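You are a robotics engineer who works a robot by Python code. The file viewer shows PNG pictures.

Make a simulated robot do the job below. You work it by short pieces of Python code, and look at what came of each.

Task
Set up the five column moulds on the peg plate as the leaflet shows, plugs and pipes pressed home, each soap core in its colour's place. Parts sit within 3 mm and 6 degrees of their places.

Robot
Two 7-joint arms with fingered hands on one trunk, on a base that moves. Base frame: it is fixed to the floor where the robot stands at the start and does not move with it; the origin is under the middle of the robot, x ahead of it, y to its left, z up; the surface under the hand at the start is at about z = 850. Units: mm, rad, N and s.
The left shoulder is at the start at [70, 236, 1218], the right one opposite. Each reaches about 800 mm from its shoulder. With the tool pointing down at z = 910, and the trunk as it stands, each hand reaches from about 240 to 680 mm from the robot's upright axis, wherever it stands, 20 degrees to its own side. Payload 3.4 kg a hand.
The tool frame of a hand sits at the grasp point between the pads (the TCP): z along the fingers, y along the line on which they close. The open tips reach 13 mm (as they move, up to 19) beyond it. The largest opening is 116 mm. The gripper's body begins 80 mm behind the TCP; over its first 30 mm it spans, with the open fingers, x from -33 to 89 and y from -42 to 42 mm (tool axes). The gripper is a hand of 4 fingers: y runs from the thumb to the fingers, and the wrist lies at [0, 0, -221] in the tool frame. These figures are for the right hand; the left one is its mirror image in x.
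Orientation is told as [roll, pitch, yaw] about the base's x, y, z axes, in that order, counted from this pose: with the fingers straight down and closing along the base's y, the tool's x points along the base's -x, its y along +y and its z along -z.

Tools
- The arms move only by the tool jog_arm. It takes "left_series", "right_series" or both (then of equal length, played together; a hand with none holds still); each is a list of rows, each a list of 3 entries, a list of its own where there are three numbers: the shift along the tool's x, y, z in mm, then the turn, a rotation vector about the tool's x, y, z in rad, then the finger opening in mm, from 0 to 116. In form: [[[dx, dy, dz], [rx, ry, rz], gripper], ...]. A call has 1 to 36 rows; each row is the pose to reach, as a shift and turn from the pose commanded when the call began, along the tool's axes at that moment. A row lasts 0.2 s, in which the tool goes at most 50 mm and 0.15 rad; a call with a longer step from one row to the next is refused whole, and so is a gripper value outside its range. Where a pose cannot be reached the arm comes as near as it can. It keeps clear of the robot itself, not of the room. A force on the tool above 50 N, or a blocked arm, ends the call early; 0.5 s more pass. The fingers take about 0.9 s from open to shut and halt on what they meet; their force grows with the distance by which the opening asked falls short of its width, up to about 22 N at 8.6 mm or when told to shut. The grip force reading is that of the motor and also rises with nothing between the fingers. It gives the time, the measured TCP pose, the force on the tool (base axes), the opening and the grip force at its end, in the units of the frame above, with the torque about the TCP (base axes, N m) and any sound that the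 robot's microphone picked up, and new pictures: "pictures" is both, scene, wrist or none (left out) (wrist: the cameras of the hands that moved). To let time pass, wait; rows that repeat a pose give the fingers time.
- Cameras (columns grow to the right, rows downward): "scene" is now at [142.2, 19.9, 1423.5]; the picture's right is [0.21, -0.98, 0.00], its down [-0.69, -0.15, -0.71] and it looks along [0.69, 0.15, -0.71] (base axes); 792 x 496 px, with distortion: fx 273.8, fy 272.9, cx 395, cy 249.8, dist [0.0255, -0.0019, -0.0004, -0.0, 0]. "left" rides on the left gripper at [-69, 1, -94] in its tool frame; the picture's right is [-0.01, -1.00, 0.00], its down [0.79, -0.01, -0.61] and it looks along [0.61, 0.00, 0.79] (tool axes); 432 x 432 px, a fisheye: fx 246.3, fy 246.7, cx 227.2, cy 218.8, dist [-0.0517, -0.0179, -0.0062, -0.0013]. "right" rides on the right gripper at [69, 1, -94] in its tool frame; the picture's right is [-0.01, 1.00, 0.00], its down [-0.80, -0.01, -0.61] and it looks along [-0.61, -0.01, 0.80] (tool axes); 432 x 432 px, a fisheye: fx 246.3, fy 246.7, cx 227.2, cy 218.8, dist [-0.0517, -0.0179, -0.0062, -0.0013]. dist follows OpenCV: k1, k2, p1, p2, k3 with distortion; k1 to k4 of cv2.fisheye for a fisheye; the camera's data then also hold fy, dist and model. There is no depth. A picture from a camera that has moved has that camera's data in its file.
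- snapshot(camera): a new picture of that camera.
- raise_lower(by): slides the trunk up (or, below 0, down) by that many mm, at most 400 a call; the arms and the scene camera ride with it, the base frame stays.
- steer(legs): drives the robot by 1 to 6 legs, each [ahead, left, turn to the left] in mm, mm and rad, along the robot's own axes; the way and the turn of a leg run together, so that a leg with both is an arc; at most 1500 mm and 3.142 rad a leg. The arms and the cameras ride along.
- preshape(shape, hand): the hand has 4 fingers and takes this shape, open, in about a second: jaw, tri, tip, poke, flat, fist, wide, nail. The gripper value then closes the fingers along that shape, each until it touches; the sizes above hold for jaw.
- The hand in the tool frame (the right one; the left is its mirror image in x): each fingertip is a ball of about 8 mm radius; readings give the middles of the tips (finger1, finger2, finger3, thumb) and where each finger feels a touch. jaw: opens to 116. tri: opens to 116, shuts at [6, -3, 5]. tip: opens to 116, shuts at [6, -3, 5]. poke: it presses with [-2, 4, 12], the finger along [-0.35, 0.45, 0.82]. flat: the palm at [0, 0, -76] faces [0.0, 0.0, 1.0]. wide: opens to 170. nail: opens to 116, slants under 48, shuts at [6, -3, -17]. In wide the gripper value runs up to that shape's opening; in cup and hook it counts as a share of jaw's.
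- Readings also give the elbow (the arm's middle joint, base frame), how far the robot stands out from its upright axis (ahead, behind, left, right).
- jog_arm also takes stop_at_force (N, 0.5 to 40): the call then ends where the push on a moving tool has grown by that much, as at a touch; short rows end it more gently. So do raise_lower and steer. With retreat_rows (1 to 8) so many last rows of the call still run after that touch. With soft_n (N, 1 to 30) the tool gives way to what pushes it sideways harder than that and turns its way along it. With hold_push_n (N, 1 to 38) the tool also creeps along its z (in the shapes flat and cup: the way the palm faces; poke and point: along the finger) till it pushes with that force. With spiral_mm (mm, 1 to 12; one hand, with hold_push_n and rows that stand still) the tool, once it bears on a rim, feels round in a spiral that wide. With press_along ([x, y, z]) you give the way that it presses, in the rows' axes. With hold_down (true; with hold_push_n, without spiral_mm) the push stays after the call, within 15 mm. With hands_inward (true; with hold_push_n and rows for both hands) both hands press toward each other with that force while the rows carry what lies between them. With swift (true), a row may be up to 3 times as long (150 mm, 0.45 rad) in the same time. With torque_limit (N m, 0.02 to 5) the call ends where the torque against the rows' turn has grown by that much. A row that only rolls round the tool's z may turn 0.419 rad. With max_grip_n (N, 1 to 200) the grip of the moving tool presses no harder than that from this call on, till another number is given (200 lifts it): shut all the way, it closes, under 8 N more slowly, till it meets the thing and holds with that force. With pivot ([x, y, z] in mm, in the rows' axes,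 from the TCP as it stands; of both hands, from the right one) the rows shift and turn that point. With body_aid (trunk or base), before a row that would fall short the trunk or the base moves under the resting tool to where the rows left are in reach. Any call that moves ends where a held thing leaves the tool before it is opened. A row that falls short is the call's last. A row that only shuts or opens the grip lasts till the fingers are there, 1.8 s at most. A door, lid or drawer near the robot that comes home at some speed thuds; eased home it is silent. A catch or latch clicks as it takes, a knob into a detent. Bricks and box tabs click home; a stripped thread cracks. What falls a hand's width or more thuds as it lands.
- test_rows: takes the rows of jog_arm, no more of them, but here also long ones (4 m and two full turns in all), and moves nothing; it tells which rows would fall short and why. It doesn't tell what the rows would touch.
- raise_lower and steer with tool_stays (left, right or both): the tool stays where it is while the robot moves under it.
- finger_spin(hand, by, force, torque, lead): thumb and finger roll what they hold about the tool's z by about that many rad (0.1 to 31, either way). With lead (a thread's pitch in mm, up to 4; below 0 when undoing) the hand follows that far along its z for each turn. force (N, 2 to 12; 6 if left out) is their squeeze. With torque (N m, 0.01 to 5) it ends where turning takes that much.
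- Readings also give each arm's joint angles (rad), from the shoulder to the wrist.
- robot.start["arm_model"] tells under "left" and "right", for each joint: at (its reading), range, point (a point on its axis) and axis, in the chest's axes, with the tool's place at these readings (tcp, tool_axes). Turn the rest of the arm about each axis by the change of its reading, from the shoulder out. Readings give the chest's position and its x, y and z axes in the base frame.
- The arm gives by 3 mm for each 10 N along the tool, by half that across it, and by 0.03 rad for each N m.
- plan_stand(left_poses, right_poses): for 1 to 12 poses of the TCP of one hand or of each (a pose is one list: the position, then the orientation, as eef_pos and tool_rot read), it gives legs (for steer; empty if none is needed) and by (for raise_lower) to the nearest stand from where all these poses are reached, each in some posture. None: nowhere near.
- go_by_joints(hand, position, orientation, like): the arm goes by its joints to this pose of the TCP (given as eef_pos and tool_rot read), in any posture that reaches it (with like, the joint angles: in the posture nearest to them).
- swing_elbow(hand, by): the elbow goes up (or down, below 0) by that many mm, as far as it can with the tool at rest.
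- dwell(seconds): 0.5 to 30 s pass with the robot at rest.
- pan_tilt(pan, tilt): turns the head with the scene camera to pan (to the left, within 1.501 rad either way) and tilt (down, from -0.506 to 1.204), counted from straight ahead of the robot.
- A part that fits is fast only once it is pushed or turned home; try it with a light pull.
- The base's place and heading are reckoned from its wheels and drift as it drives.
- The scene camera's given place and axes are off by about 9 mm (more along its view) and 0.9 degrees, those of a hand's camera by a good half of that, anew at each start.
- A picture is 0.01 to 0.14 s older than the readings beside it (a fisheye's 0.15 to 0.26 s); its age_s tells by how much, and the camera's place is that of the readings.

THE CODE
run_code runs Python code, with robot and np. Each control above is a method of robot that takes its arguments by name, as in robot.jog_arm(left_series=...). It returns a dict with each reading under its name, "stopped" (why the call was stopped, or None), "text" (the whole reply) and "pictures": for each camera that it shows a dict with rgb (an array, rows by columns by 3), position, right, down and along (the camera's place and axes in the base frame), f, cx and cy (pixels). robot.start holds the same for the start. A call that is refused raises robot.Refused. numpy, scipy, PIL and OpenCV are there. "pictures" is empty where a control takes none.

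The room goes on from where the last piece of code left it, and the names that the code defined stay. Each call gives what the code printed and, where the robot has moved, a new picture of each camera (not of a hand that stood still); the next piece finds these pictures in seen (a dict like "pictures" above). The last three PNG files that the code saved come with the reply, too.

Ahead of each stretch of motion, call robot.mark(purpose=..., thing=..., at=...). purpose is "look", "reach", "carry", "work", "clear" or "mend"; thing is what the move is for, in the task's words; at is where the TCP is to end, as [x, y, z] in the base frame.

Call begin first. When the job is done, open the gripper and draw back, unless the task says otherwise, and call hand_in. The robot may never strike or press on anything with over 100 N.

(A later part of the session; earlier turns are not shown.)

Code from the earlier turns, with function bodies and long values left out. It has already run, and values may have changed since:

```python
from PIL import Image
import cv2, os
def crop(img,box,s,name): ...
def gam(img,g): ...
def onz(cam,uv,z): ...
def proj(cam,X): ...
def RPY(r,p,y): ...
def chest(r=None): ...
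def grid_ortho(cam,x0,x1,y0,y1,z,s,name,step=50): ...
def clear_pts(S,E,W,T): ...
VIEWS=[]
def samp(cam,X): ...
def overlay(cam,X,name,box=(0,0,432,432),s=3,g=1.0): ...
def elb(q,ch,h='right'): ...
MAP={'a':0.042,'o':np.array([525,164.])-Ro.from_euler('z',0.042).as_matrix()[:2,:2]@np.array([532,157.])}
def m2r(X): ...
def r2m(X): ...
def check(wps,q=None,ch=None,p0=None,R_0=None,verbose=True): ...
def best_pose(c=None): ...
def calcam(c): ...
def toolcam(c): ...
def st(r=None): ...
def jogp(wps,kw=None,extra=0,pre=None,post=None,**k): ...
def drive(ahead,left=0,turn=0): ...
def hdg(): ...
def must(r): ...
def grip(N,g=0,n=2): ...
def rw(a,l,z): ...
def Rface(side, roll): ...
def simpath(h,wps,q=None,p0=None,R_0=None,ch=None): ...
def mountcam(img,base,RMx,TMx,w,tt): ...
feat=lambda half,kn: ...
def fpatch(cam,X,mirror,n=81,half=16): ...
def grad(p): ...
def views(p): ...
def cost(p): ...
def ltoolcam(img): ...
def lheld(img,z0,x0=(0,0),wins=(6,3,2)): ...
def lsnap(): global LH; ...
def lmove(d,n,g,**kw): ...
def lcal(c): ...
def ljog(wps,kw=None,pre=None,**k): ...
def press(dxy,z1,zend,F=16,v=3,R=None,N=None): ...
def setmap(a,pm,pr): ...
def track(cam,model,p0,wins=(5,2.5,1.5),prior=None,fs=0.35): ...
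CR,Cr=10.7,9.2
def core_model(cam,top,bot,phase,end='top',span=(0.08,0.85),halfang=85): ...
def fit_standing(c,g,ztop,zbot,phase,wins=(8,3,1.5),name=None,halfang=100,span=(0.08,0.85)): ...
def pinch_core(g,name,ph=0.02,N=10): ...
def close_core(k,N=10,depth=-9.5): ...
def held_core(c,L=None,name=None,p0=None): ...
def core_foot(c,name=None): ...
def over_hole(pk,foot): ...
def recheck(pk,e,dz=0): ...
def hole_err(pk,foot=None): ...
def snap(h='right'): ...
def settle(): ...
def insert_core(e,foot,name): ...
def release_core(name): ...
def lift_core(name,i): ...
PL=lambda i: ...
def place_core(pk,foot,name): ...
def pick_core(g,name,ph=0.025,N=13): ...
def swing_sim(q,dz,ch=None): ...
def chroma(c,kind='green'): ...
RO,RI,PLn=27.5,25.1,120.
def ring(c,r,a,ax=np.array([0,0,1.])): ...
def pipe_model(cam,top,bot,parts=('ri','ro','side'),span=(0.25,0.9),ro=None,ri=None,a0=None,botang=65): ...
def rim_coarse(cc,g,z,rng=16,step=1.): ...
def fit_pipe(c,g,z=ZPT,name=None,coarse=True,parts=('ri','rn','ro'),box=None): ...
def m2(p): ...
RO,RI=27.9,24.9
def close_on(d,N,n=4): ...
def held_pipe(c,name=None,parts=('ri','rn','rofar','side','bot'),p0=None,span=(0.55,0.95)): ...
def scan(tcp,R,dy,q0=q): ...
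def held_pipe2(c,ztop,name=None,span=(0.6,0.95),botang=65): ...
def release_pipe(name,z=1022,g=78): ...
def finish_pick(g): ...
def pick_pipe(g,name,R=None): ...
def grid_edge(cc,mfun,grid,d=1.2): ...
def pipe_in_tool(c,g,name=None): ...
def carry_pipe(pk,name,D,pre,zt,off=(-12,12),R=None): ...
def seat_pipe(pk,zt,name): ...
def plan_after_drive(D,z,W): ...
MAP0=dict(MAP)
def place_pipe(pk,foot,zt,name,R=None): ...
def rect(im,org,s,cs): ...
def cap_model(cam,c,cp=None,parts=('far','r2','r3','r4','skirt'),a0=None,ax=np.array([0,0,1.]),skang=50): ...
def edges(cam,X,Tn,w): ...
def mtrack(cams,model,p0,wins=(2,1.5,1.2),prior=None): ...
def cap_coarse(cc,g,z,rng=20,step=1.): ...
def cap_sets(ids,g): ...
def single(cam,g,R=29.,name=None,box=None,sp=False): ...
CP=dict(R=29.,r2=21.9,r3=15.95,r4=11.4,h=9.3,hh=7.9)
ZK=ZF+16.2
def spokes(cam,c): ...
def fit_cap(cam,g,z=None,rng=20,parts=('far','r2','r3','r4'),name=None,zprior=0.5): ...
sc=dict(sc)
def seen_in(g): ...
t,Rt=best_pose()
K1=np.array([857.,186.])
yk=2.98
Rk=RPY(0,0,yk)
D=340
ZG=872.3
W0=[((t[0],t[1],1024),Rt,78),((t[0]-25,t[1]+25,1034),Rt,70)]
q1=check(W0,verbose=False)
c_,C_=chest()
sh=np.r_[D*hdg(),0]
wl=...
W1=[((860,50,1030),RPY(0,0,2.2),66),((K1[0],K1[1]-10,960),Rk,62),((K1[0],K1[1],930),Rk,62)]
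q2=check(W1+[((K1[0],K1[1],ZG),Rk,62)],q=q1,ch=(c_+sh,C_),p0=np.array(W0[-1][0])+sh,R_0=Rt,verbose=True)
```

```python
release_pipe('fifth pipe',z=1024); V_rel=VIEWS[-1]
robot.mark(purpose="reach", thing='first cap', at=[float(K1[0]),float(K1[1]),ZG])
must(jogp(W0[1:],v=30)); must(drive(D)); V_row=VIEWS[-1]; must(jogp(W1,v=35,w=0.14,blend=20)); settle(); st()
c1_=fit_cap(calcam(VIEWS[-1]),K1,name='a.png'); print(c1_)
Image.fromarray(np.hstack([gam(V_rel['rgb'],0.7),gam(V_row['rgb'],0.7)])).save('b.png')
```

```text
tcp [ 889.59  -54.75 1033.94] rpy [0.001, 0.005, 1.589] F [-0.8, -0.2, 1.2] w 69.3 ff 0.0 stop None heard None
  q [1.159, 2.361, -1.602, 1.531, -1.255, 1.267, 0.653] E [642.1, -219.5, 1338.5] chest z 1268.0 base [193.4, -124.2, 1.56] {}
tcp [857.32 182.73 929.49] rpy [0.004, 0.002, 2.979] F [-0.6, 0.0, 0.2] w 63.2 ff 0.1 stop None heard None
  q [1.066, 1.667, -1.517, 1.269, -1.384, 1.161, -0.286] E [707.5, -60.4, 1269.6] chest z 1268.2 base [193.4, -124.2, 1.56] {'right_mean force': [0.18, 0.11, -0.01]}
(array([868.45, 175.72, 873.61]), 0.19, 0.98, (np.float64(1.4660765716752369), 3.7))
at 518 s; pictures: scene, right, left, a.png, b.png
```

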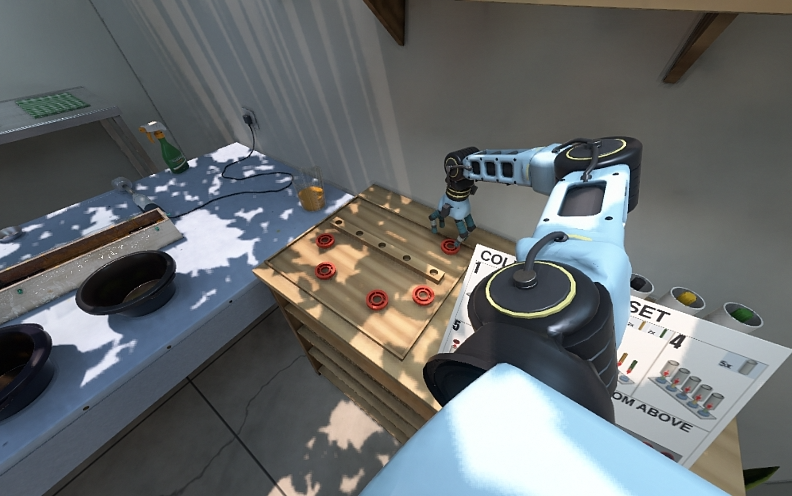

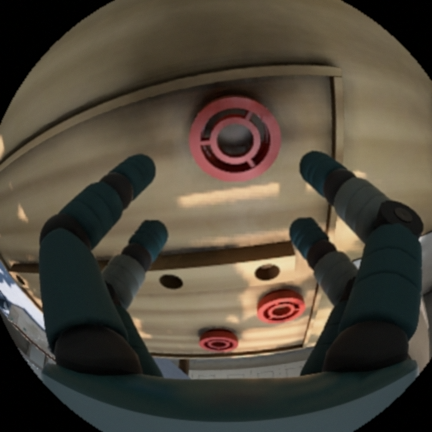

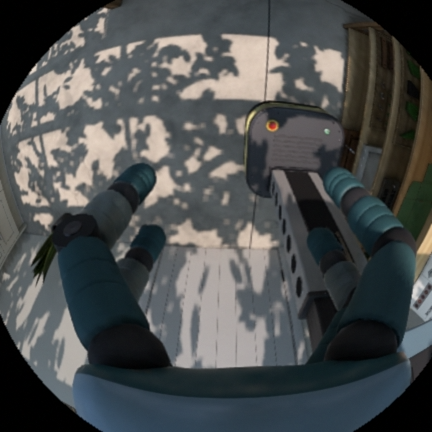

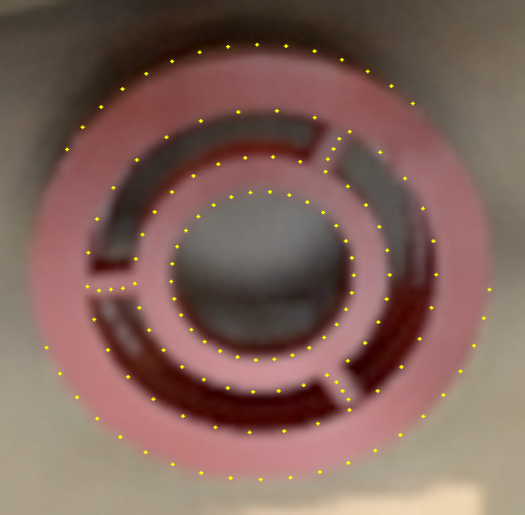

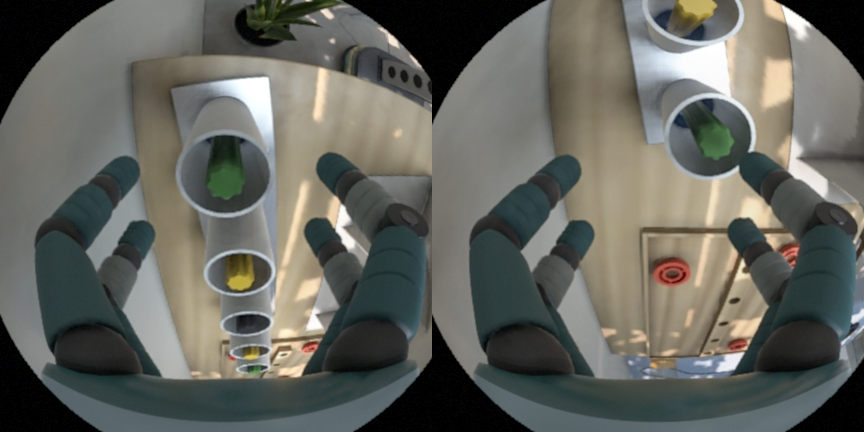

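```python
ZPP=987.
for g in [(858,-82),(870,-166)]: print(fit_pipe(V_row,np.array(g,float),z=ZPP))
def cap_down(c,name,R,op=60):
    g=c[:2]-(R@np.array([0.3,0.6,0]))[:2]; robot.mark(purpose="reach", thing=name, at=[float(g[0]),float(g[1]),872.8])
    must(jogp([((g[0],g[1],892),R,op),((g[0],g[1],872.8),None,op)],v=14,blend=4)); settle(); st()
    k=fit_cap(calcam(VIEWS[-1]),c[:2],rng=5,name='a.png',parts=('farfar','r2','r3','r4','near','skirt'),zprior=0.1); t,Rt=best_pose(); kt=Rt.T@(k[0]-t); print(k,'in tool',kt); return kt,k
kt,k=cap_down(c1_[0],'first cap',Rk)
```

```text
(array([859.7 , -73.57,   2.93]), 0.11, 0.91)
(array([ 871.87, -157.08,    3.15]), 0.11, 0.82)
tcp [868.85 176.43 873.99] rpy [-0.008, -0.002, 2.976] F [-0.4, -0.2, 0.0] w 60.8 ff 0.1 stop None heard None
  q [0.972, 1.56, -1.602, 1.11, -1.258, 1.004, -0.393] E [706.4, -39.1, 1253.2] chest z 1268.2 base [193.4, -124.2, 1.56] {'right_mean force': [0.17, -0.04, -0.14]}
(array([868.05, 176.88, 874.1 ]), 0.29, 0.91, (np.float64(1.4660765716752369), 3.3)) in tool [-0.86 -0.31 -0.1 ]
at 520 s; pictures: scene, right, a.png
```

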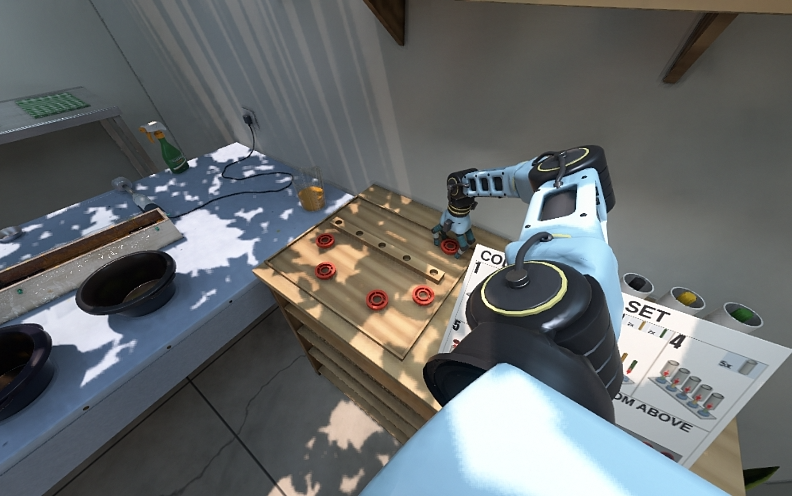

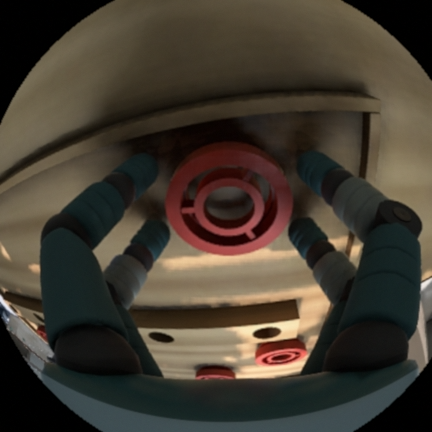

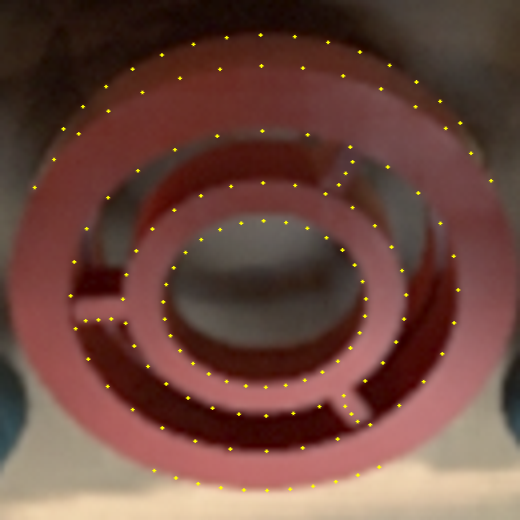

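```python
def held_cap(c,name=None,tilt=True):
    cc=toolcam(c); parts=('farfar','r2','r3','r4','near','skirt')
    g=cap_coarse(cc,np.zeros(2),0.,rng=5,step=0.5)
    def mod(c_,p,i):
        ax=np.array([p[3]/30,p[4]/30,1.]); return cap_model(c_,p[:3],CP,parts,np.pi,ax/np.linalg.norm(ax),skang=30)
    p,e,fr=mtrack([cc],mod,[g[0],g[1],0,0,0],wins=(2.5,1.6,1.3),prior=lambda q:np.r_[q[2]*0.1,q[3]*0.3,q[4]*0.3]); sp=spokes(cc,p[:3])
    if name: overlay(cc,mod(cc,p,0)[0],name,(150,115,310,270),5,0.7)
    return np.array([-p[0],p[1],-p[2]]),np.degrees(p[3:5]/30).round(1),e,fr,(round(np.degrees(sp[0]),1),sp[1])
r=close_on([-0.8,-0.8,0.6],10); print(held_cap(VIEWS[-1],'a.png'))
```

```text
tcp [868.07 177.45 872.65] rpy [-0.007, -0.001, 2.978] F [-0.4, -0.5, 1.3] w 42.1 ff 9.8 stop None heard None
  q [0.972, 1.557, -1.6, 1.108, -1.26, 1.004, -0.389] E [709.1, -33.9, 1250.2] chest z 1268.2 base [193.4, -124.2, 1.56] {'right_mean force': [-0.07, 0.24, -0.03]}
[[18.9, 28.9, 4.7], [-18.5, 30.4, 4.3], [-19.1, -28.3, 4.4], [19.8, -27.6, 4.4]] [[16.8, 24.1, 4.8], [-15.9, 24.9, 4.4], [-17.1, -22.7, 3.6], [16.3, -23.7, 4.1]]
(array([-0.18,  0.07, -1.2 ]), array([-0.4, -0.8]), 0.29, 0.94, (np.float64(32.0), 3.3))
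at 523 s; pictures: scene, right, a.png
```

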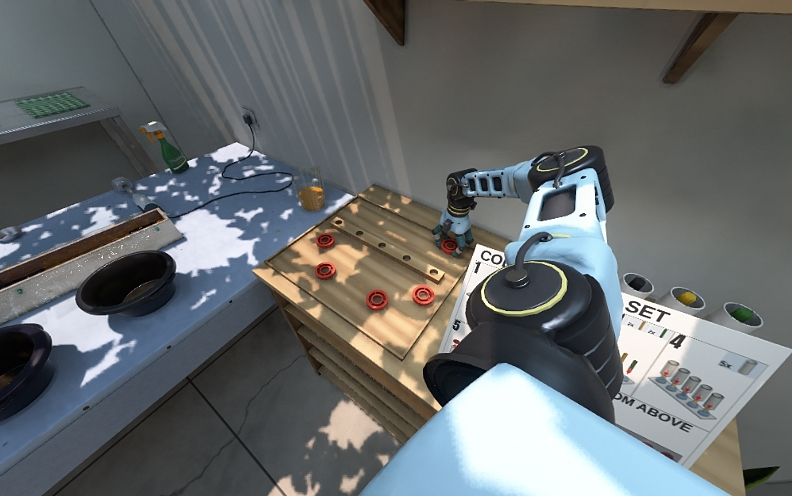

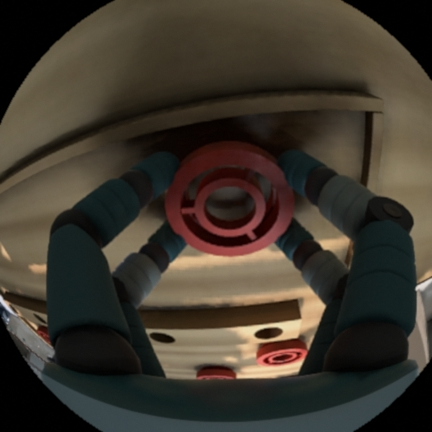

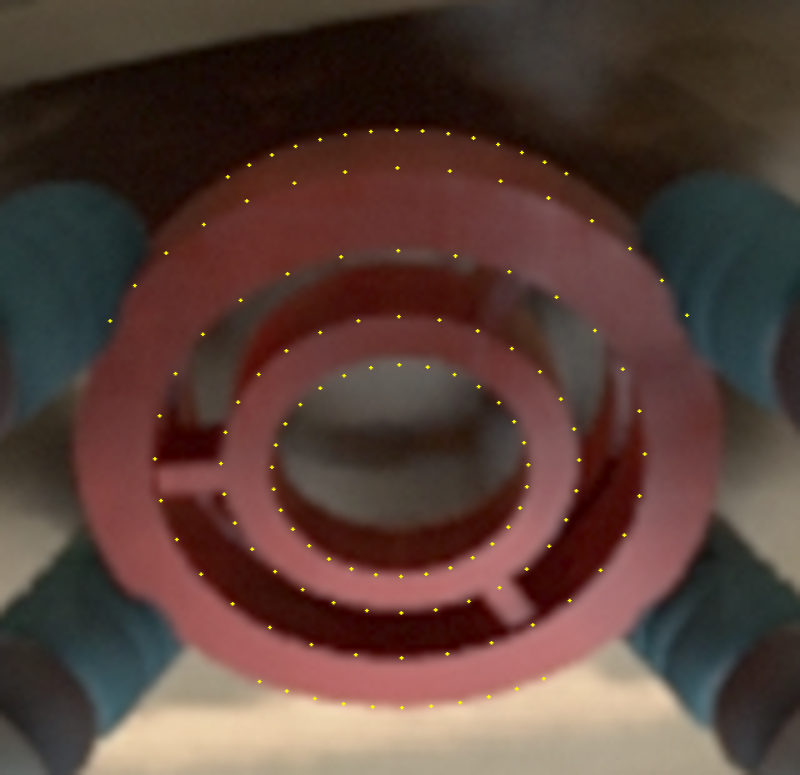

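```python
def unroll(cam,c,name):
    a=np.radians(np.arange(0,360,0.5)); rr=np.arange(9,31,0.15)
    X=np.stack([c[0]+np.outer(rr,np.cos(a)),c[1]+np.outer(rr,np.sin(a)),np.full((len(rr),len(a)),c[2])],-1)
    return gam(np.clip(samp(cam,X),0,255).astype(np.uint8),0.7)
u1=unroll(toolcam(VIEWS[-1]),[0.18,0.07,1.2],'a.png').copy(); u2=unroll(calcam(VIEWS[-4]),c1_[0],'a.png').copy(); print(VIEWS[-4]['tcp'])
for k in range(3):
    cv2.line(u1,(int((32+120*k)*2),0),(int((32+120*k)*2),40),(255,255,0),1); cv2.line(u2,(int((84+120*k)*2),0),(int((84+120*k)*2),40),(255,255,0),1)
Image.fromarray(np.vstack([u1,u2])).resize((1440,588)).save('a.png')
```

```text
[857.8 182.  929.9]
at 523 s; pictures: a.png
```

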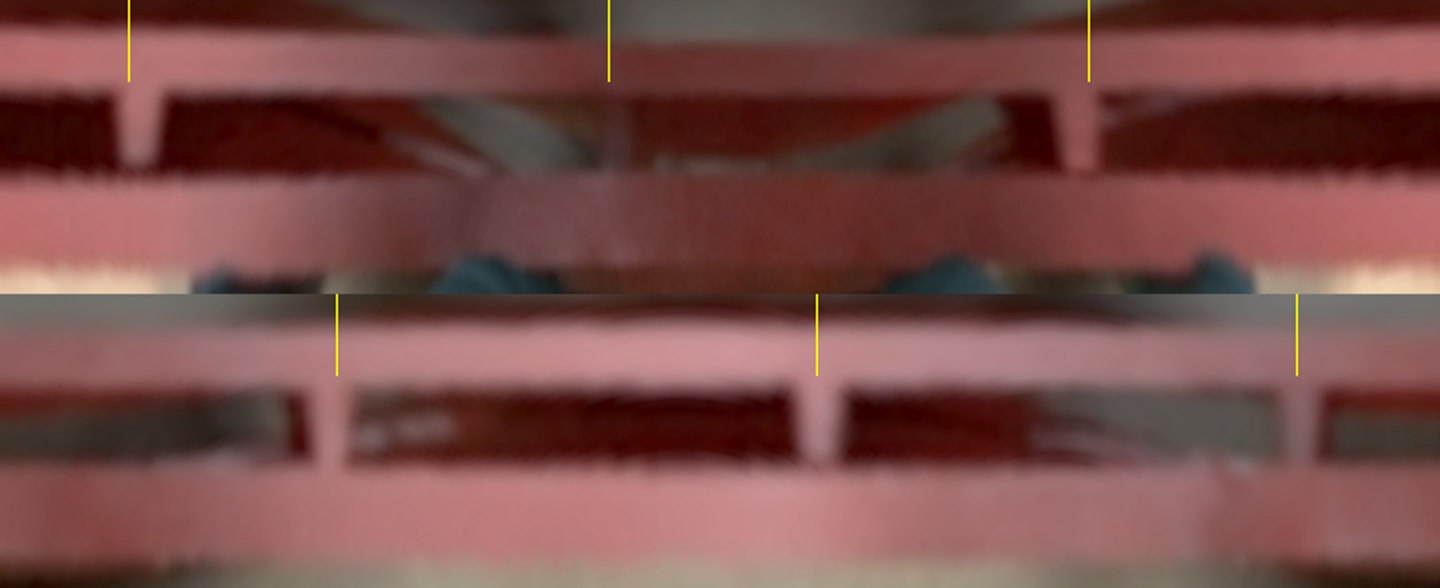

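```python
def cap_model(cam,c,cp=None,parts=('far','r2','r3','r4','skirt'),a0=None,ax=np.array([0,0,1.]),skang=50):
    cp=cp or CP; c=np.array(c,float); d=cam['position']-c; a0=np.arctan2(d[1],d[0]) if a0 is None else a0
    X=[];T=[]
    def add(cz,r,a): q=ring(c-ax*cz,r,a0+np.radians(a),ax); X.append(q[0]); T.append(q[1])
    if 'far' in parts: add(0,cp['R'],np.arange(100,261,8))
    if 'farfar' in parts: add(0,cp['R'],np.arange(150,211,6))
    if 'near' in parts: add(0,cp['R'],np.arange(-32,33,8))
    for k in ('r2','r3','r4'):
        if k in parts: add(0 if k=='r2' else cp.get('dz',0),cp[k],np.arange(0,360,12))
    if 'skirt' in parts: add(cp['h'],cp['R'],np.linspace(-skang,skang,11))
    if 'hub' in parts: add(cp['hh'],cp['r4'],np.arange(140,221,10))
    return np.vstack(X),np.vstack(T)
cams=[toolcam(VIEWS[-1])]
def mod(c,p,i): return cap_model(c,p[:3],dict(R=29,r2=p[3],r3=p[4],r4=p[5],h=p[6],hh=p[7],dz=p[8]),('farfar','near','r2','r3','r4','skirt','hub'),np.pi,skang=30)
pp,e,fr=mtrack(cams,mod,[0.2,0.07,1.2,21.9,16,11.6,9.3,7.9,0.8],wins=(2,1.4,1.2),prior=lambda q:np.r_[(q[2]-1.2)*0.3]); print(pp,e,fr)
CP.update(r2=pp[3],r3=pp[4],r4=pp[5],dz=pp[8]); print(held_cap(VIEWS[-1]))
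t,Rt=best_pose(); Q0=np.array([859.7,-73.6]); yq=2.2; Rq=RPY(0,0,yq); H=Q0+28*np.array([-0.3,0.95])
W=[((t[0],t[1],915),Rt,0),((860,70,1030),RPY(0,0,2.4),0),((H[0],H[1],1036),Rq,0)]; check(W+[((Q0[0],Q0[1],1020),Rq,0),((Q0[0],Q0[1],995),Rq,0)],verbose=False)
robot.mark(purpose="carry", thing='first cap', at=[float(Q0[0]),float(Q0[1]),997])
must(jogp(W,v=24,w=0.12,blend=15)); settle(); st()
hc=held_cap(VIEWS[-1],'b.png'); print(hc); print(fit_pipe(VIEWS[-1],Q0,z=989.,name='a.png',parts=('ri','rn')))
```

```text
[ 0.34  0.13  1.36 22.11 15.94 11.67 10.05  7.95  0.87] 0.19 0.99
(array([-0.15,  0.09, -1.63]), array([ 0.3, -0.5]), 0.19, 0.99, (np.float64(32.0), 3.2))
worst leaflet/shelf/limit/reach/hand [ 63.    60.     0.12 518.86 151.78] end E [ 633. -237. 1338.] phi 61 [ 1.16  2.43 -1.72  1.68 -1.29  1.13  0.09]
tcp [ 851.46  -47.84 1038.4 ] rpy [0.002, -0.002, 2.201] F [0.0, 0.0, -0.1] w 42.1 ff 10.2 stop None heard None
  q [1.171, 2.45, -1.581, 1.731, -1.299, 1.262, 0.164] E [624.9, -237.4, 1342.3] chest z 1269.6 base [193.4, -124.2, 1.56] {'right_mean force': [0.05, -0.11, -0.09]}
(array([-0.26, -0.05, -1.42]), array([-0. , -0.6]), 0.2, 0.92, (np.float64(36.0), 2.6))
(array([859.34, -79.85,   0.03]), 0.1, 0.88)
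at 527 s; pictures: scene, right, b.png, a.png
```

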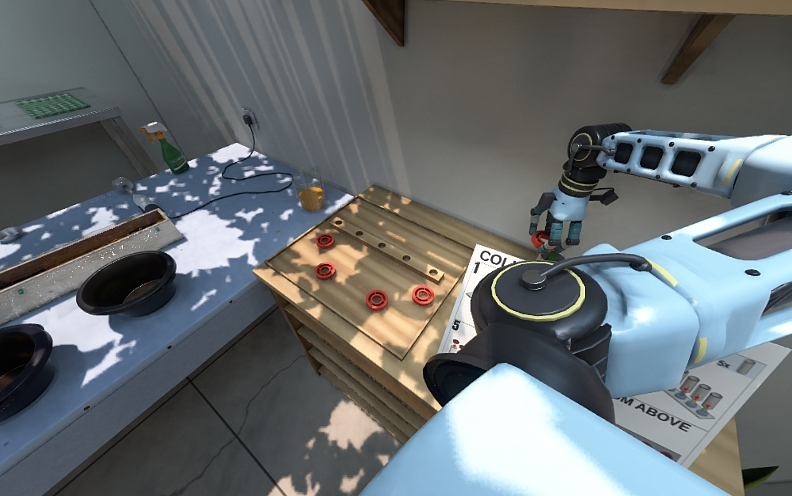

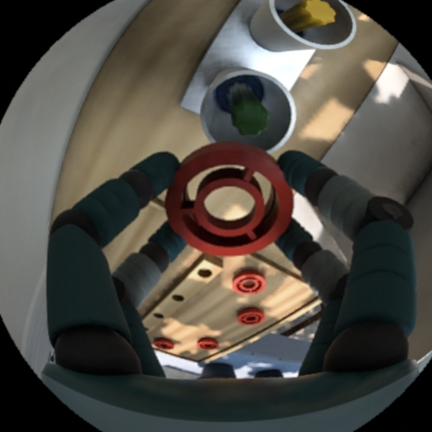

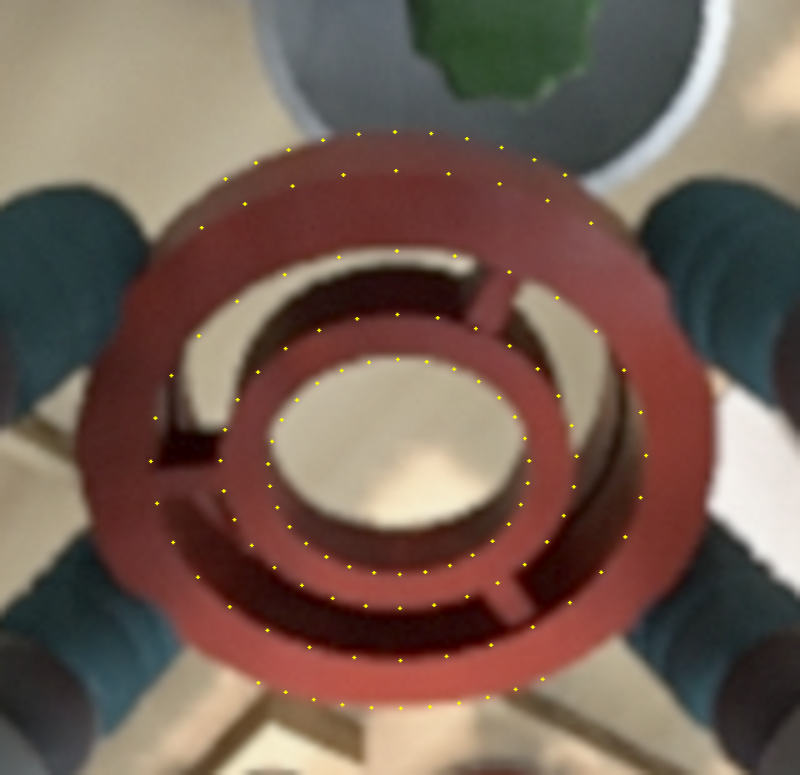

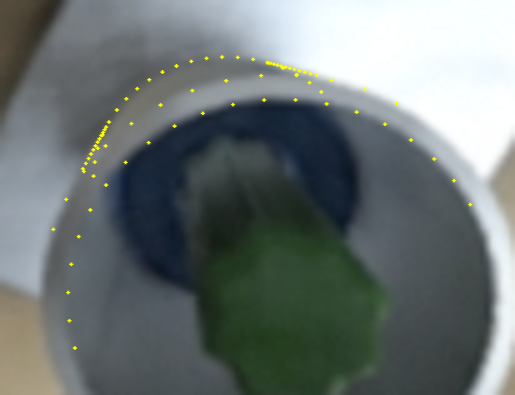

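```python
def cap_mask(c,hc):
    cc=toolcam(c); top=np.array([-hc[0],hc[1],-hc[2]]); a=np.radians(np.arange(0,360,6))
    X=np.r_[ring(top,29,a)[0],ring(top-[0,0,10],29,a)[0],ring(top-[0,0,16.5],24.8,a)[0]]; m=np.zeros((432,432),np.uint8)
    cv2.fillConvexPoly(m,cv2.convexHull(proj(cc,X).astype(np.int32)),1); m[149:,:190]=1; m[147:,270:]=1
    return cv2.dilate(m,np.ones((7,7),np.uint8))>0
def fit_rim(c,g,hc=None,z=988.5,name=None,rng=6,zprior=0.5):
    cc=calcam(c); a=np.radians(np.arange(0,360,5)); mk=cap_mask(c,hc) if hc is not None else np.zeros((432,432),bool)
    def full(p): 
        A=ring((p[0],p[1],z+p[2]),RI+0.1,a); B=ring((p[0],p[1],z+p[2]),RO,a); return np.r_[A[0],B[0]],np.r_[A[1],B[1]]
    def vis(p):
        uv=np.clip(np.round(proj(cc,full(p)[0])).astype(int),0,431); return ~mk[uv[:,1],uv[:,0]]
    v=vis([g[0],g[1],0]); m=lambda p:tuple(u[v] for u in full(p))
    gx=np.arange(-rng,rng+.1,0.75); p=grid_edge(cc,m,[(g[0]+i,g[1]+j,0) for i in gx for j in gx],d=1.0)
    v=vis(p); p,e,fr=mtrack([cc],lambda c_,q,i:m(q),p,wins=(1.6,1.2,1.2),prior=lambda q:np.r_[q[2]*zprior])
    if name:
        X=m(p)[0]; uv=proj(cc,X); b=np.clip(np.r_[uv.min(0)-12,uv.max(0)+12].astype(int),0,431); overlay(cc,X,name,tuple(b),6,0.7)
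    return np.r_[p[:2],z+p[2]],e,fr,int(v.sum())
def fit_coretop(c,g,z=995.5,name=None,hc=None,ph=None):
    cc=calcam(c); ph=np.radians(98.3) if ph is None else ph; d=np.array(g[:2])-cc['position'][:2]; a0=np.arctan2(d[1],d[0])
    mk=cap_mask(c,hc) if hc is not None else np.zeros((432,432),bool)
    def full(p):
        ang=ph+p[2]/20+np.arange(17)*np.pi/8; rad=np.where(np.arange(17)%2==0,CR,Cr); V=np.c_[p[0]+rad*np.cos(ang),p[1]+rad*np.sin(ang),np.full(17,z)]
        X=np.vstack([V[:-1]+(V[1:]-V[:-1])*s for s in (0.3,0.7)]); T=np.vstack([V[1:]-V[:-1]]*2); return X,T/np.linalg.norm(T,axis=1,keepdims=True)
    X=full([g[0],g[1],0])[0]; an=np.arctan2(X[:,1]-g[1],X[:,0]-g[0]); uv=np.clip(np.round(proj(cc,X)).astype(int),0,431); v=(np.cos(an-a0)>-0.35)&~mk[uv[:,1],uv[:,0]]
    m=lambda p:tuple(u[v] for u in full(p)); gx=np.arange(-4,4.1,0.5)
    p=grid_edge(cc,m,[(g[0]+i,g[1]+j,k) for i in gx for j in gx for k in (-3,0,3)],d=1.0); p,e,fr=mtrack([cc],lambda c_,q,i:m(q),p,wins=(1.6,1.2),prior=lambda q:np.r_[q[2]*0.1])
    if name:
        X=full(p)[0]; uv=proj(cc,X); b=np.clip(np.r_[uv.min(0)-12,uv.max(0)+12].astype(int),0,431); overlay(cc,X,name,tuple(b),8,0.6)
    return p,e,fr,int(v.sum())
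rm=fit_rim(VIEWS[-1],(859.3,-79),hc[0],name='a.png',zprior=0.05); print(rm); print(fit_rim(VIEWS[-1],(859.3,-79),hc[0]))
print(fit_coretop(VIEWS[-1],rm[0][:2],z=rm[0][2]+7.5,name='b.png',hc=hc[0])); print(fit_rim(VIEWS[-1],(871.5,-163),hc[0],zprior=0.05))
```

```text
(array([859.37, -79.74, 989.56]), 0.11, 0.94, 101)
(array([859.37, -79.75, 989.54]), 0.1, 0.94, 101)
(array([859.63, -79.8 ,   0.15]), 0.16, 0.95, 19)
(array([ 871.75, -163.26,  990.55]), 0.09, 0.82, 144)
at 527 s; pictures: a.png, b.png
```

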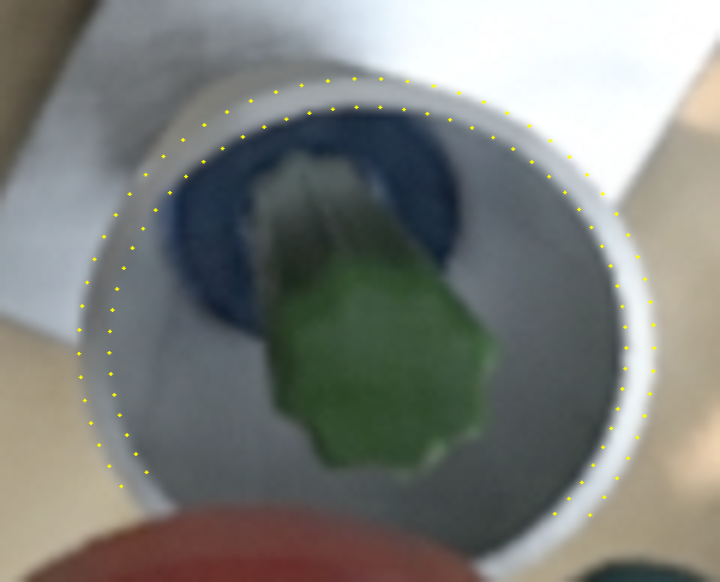

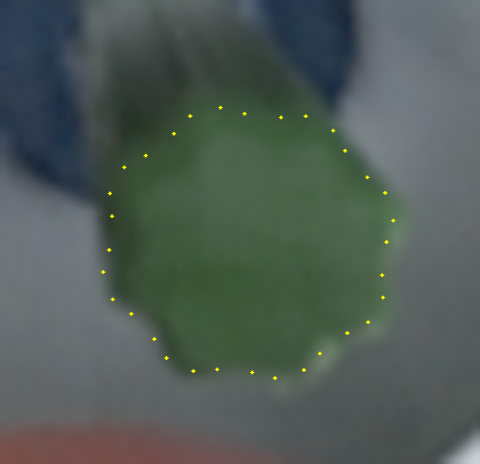

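```python
Q0=rm[0].copy(); T=Q0[:2]-(Rq@np.r_[hc[0][:2],0])[:2]; zc=Q0[2]+16.5+hc[0][2]; print(zc)
must(jogp([((T[0],T[1],zc+17),Rq,0),((T[0],T[1],zc+5),None,0)],v=12,blend=4)); settle(); st()
hc=held_cap(VIEWS[-1]); print(hc); print(fit_rim(VIEWS[-1],Q0[:2],hc[0],z=Q0[2],name='b.png',rng=3,zprior=2))
crop(gam(VIEWS[-1]['rgb'],0.7),(150,85,310,270),5,'a.png')
```

```text
1004.6323866359817
tcp [ 860.53  -78.81 1007.98] rpy [0.001, 0.004, 2.202] F [0.2, -0.5, -1.1] w 41.7 ff 9.9 stop None heard None
  q [1.216, 2.459, -1.696, 1.677, -1.325, 1.203, 0.082] E [621.6, -244.2, 1331.1] chest z 1267.6 base [193.4, -124.2, 1.56] {'right_mean force': [-0.19, 0.21, 0.11]}
(array([-0.12, -0.15, -1.76]), array([ 0.6, -0.8]), 0.13, 0.98, (np.float64(34.0), 3.5))
(array([859.68, -79.08, 989.56]), 0.06, 1.0, 3)
at 530 s; pictures: scene, right, b.png, a.png
```

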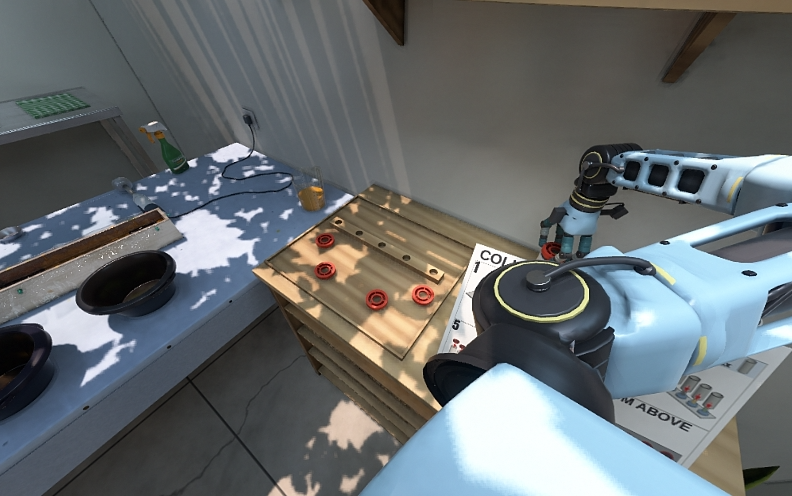

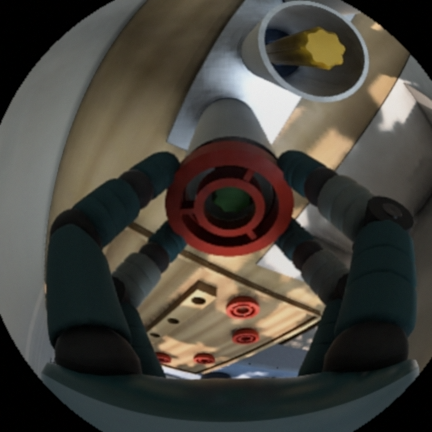

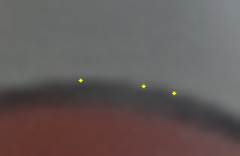

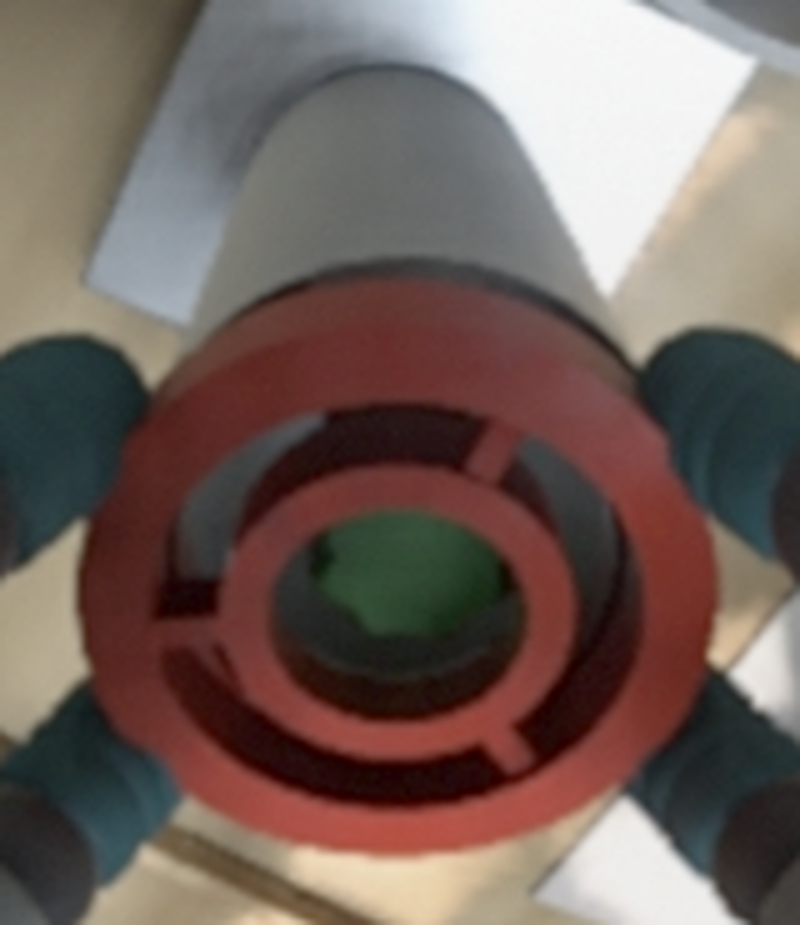

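```python
def under_cap(c,Q,hc,name=None):
    cc=calcam(c); d=cc['position'][:2]-Q[:2]; a0=np.arctan2(d[1],d[0])
    def m(p):
        top=np.array([p[0],p[1],Q[2]]); A=ring(top,RO,a0+np.radians(np.arange(-28,29,4))); B=pipe_model(cc,top,top-[0,0,PLn],('side',),span=(0.42,0.9)); return np.r_[A[0],B[0]],np.r_[A[1],B[1]]
    gx=np.arange(-3,3.1,0.5); p=grid_edge(cc,m,[(Q[0]+i,Q[1]+j) for i in gx for j in gx],d=1.0); p,e,fr=mtrack([cc],lambda c_,q,i:m(q),p,wins=(1.4,1.1))
    if name: overlay(cc,m(p)[0],name,(165,85,300,180),6,0.7)
    t,Rt=best_pose(c); now=t+Rt@(hc+[0,0,16.5]); err=p-now[:2]; print('pipe',p,e,fr,'spigot',now,'err',err,'in tool',(Rt.T@np.r_[err,0])[:2]); return err
e=under_cap(VIEWS[-1],Q0,hc[0],'a.png')
print('neighbour',fit_rim(VIEWS[-1],(871.75,-163.3),hc[0],z=990.5,rng=3,zprior=0.05))
```

```text
pipe [859.01 -79.48] 0.19 1.0 spigot [860.6  -78.7  993.24] err [-1.6  -0.79] in tool [-0.31  1.75]
neighbour (array([ 871.56, -163.23,  990.5 ]), 0.1, 0.97, 144)
at 530 s; pictures: a.png
```

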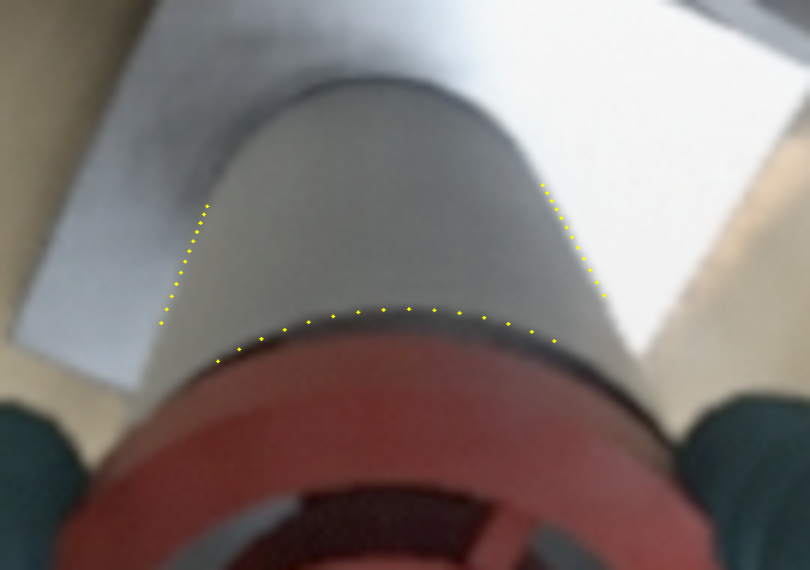

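```python
t,Rt=best_pose(); zs=Q0[2]+9.7+hc[0][2]; print('seated tcp z',zs)
r=press(e,t[2]-1,zs-5,F=4,v=2); t,Rt=best_pose(); print('above seat',t[2]-zs); print(held_cap(VIEWS[-1]))
crop(gam(VIEWS[-1]['rgb'],0.7),(150,85,310,270),5,'a.png')
```

```text
seated tcp z 997.4910535504358
tcp [860.15 -79.21 996.52] rpy [-0.001, 0.004, 2.2] F [1.6, 0.3, 2.0] w 41.9 ff 9.8 stop stopped in row 9 (right hand): the force on the tool changed by as muc heard None
  q [1.22, 2.452, -1.726, 1.682, -1.332, 1.171, 0.089] E [625.1, -245.1, 1328.8] chest z 1267.6 base [193.4, -124.2, 1.56] {}
above seat -0.970644697492844
(array([-0.14, -0.2 , -1.88]), array([ 0.1, -0.4]), 0.19, 0.98, (np.float64(36.0), 3.5))
at 533 s; pictures: scene, right, a.png
```

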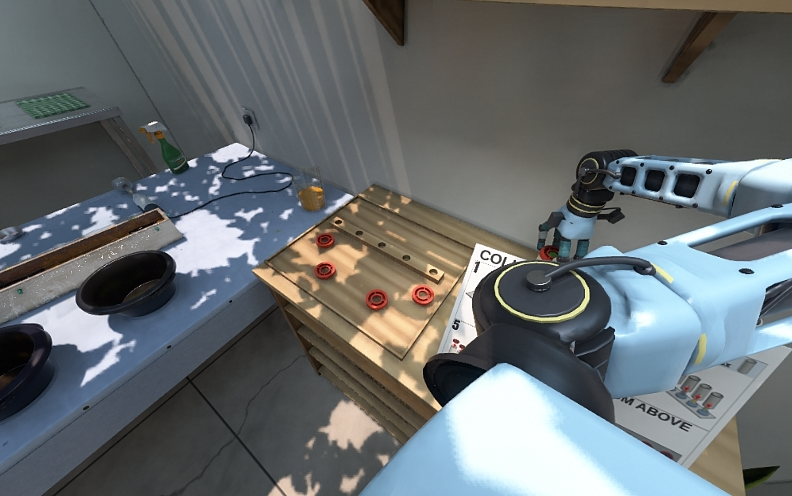

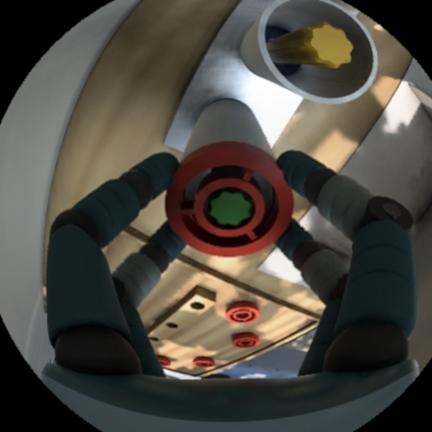

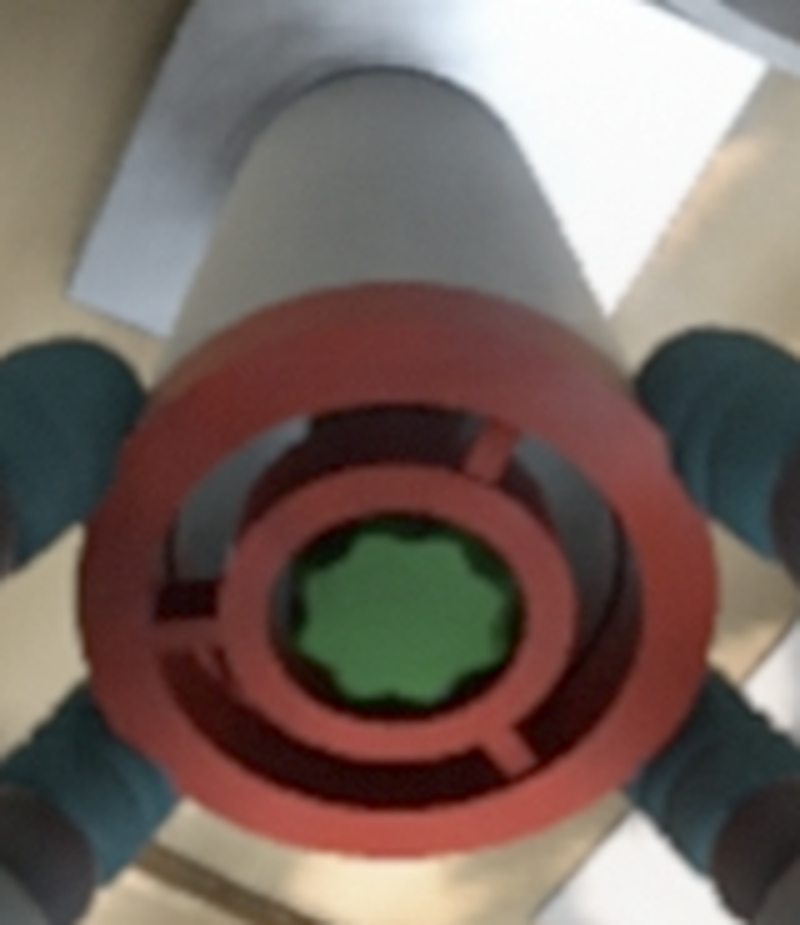

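```python
MAP.update(MAP0); m0=r2m(np.array([854.5,-61.8])); setmap(0.018-0.036,m0,(859.3,-79.7)); print(m2r(np.array([625.,75])),m2r(np.array([504.,55])))
Vh=[v for v in VIEWS if abs(v['tcp'][2]-930)<3 and abs(v['tcp'][1]-182)<4][-1]; cc=calcam(Vh)
K2=fit_cap(cc,onz(cc,np.array([[281,309.]]),ZK)[0][:2],name='a.png',rng=8); print(K2); K3=fit_cap(cc,onz(cc,np.array([[218,343.]]),ZK)[0][:2],name='b.png',rng=8); print(K3)
t,Rt=best_pose(); g=K2[0][:2]
for yw in (1.45,1.75,4.5,4.75):
    print('yaw',yw); R_=RPY(0,0,yw); mid=RPY(0,0,(yw+2.2)/2)
    q=check([((t[0],t[1],1036),Rt,58),((830,90,1036),RPY(0,0,2.2+(yw-2.2)*0.3),60),((740,190,1010),RPY(0,0,2.2+(yw-2.2)*0.7),60),((g[0]+10,g[1]+15,950),R_,60),((g[0],g[1],930),R_,60),((g[0],g[1],873),R_,60)],verbose=False)
```

```text
[636.6  75.2] [515.26  57.38]
(array([662.08, 152.38, 872.82]), 0.23, 0.9, (np.float64(0.2792526803190927), 2.5))
(array([574.27, 246.27, 869.08]), 0.12, 0.75, (np.float64(0.8377580409572782), 2.3))
yaw 1.45
worst leaflet/shelf/limit/reach/hand [ -3.    58.     0.1  426.45  33.41] end E [ 708.  -81. 1285.] phi 62 [ 0.82  1.76 -1.51  2.02 -1.77  0.91  2.01]
yaw 1.75
worst leaflet/shelf/limit/reach/hand [ -3.    59.     0.1  426.45  56.49] end E [ 708.  -82. 1284.] phi 63 [ 0.84  1.76 -1.52  2.02 -1.77  0.91  1.7 ]
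yaw 4.5
worst leaflet/shelf/limit/reach/hand [ -4.    67.     0.09 426.45  96.25] end E [ 708.  -86. 1279.] phi 64 [ 0.97  1.76 -1.64  2.02 -1.78  0.94 -1.05]
yaw 4.75
worst leaflet/shelf/limit/reach/hand [ -4.    68.     0.09 426.43  82.64] end E [ 708.  -86. 1279.] phi 64 [ 0.98  1.76 -1.64  2.02 -1.78  0.94 -1.3 ]
at 533 s; pictures: a.png, b.png
```

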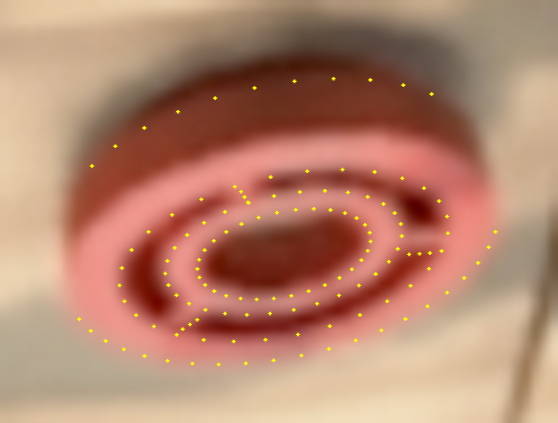

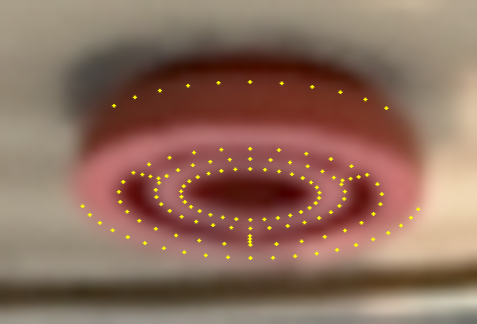

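```python
def after_drive(D,W0,W1,verbose=False):
    q1=check(W0,verbose=False); c_,C_=chest(); sh=np.r_[D*hdg(),0]; wl=[999,999]
    for s in np.linspace(0,1,12): wl=np.minimum(wl,clear_pts(*[r2m(v) for v in elb(q1,(c_+s*sh,C_))]))
    print('drive',D,wl); Rl=[w[1] for w in W0 if w[1] is not None][-1]
    return check(W1,q=q1,ch=(c_+sh,C_),p0=np.array(W0[-1][0])+sh,R_0=Rl,verbose=verbose)
for D in (80,130,180,230):
  for yw in (1.7,):
    R_=RPY(0,0,yw)
    after_drive(D,[((t[0],t[1],1036),Rt,58)],[((780,190,1020),RPY(0,0,1.9),60),((g[0]+15,g[1]+15,960),R_,60),((g[0],g[1],930),R_,60),((g[0],g[1],873),R_,60)])
```

```text
worst leaflet/shelf/limit/reach/hand [123.    76.     0.08 426.42 150.11] end E [ 621. -249. 1341.] phi 66 [ 1.18  2.49 -1.61  1.69 -1.3   1.26  0.09]
drive 80 [139  76]
worst leaflet/shelf/limit/reach/hand [  2.    55.     0.09 421.03  52.25] end E [ 696.  -54. 1316.] phi 54 [ 0.89  1.99 -1.74  2.2  -1.87  0.78  1.74]
worst leaflet/shelf/limit/reach/hand [123.    76.     0.08 426.42 150.11] end E [ 621. -249. 1341.] phi 66 [ 1.18  2.49 -1.61  1.69 -1.3   1.26  0.09]
drive 130 [139  76]
worst leaflet/shelf/limit/reach/hand [  3.    62.     0.08 419.69  51.96] end E [ 680.  -41. 1329.] phi 49 [ 0.97  2.13 -1.91  2.27 -1.94  0.72  1.67]
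worst leaflet/shelf/limit/reach/hand [123.    76.     0.08 426.42 150.11] end E [ 621. -249. 1341.] phi 66 [ 1.18  2.49 -1.61  1.69 -1.3   1.26  0.09]
drive 180 [139  76]
worst leaflet/shelf/limit/reach/hand [  0.    81.     0.04 417.91  51.96] end E [ 653.  -37. 1333.] phi 48 [ 1.08  2.31 -2.09  2.31 -1.99  0.71  1.53]
worst leaflet/shelf/limit/reach/hand [123.    76.     0.08 426.42 150.11] end E [ 621. -249. 1341.] phi 66 [ 1.18  2.49 -1.61  1.69 -1.3   1.26  0.09]
drive 230 [139  76]
worst leaflet/shelf/limit/reach/hand [ -4.    86.    -0.14 415.94  52.2 ] end E [ 610.  -36. 1329.] phi 50 [ 1.19  2.53 -2.23  2.32 -2.01  0.73  1.3 ]
at 533 s; pictures: none, as the robot has not moved
```

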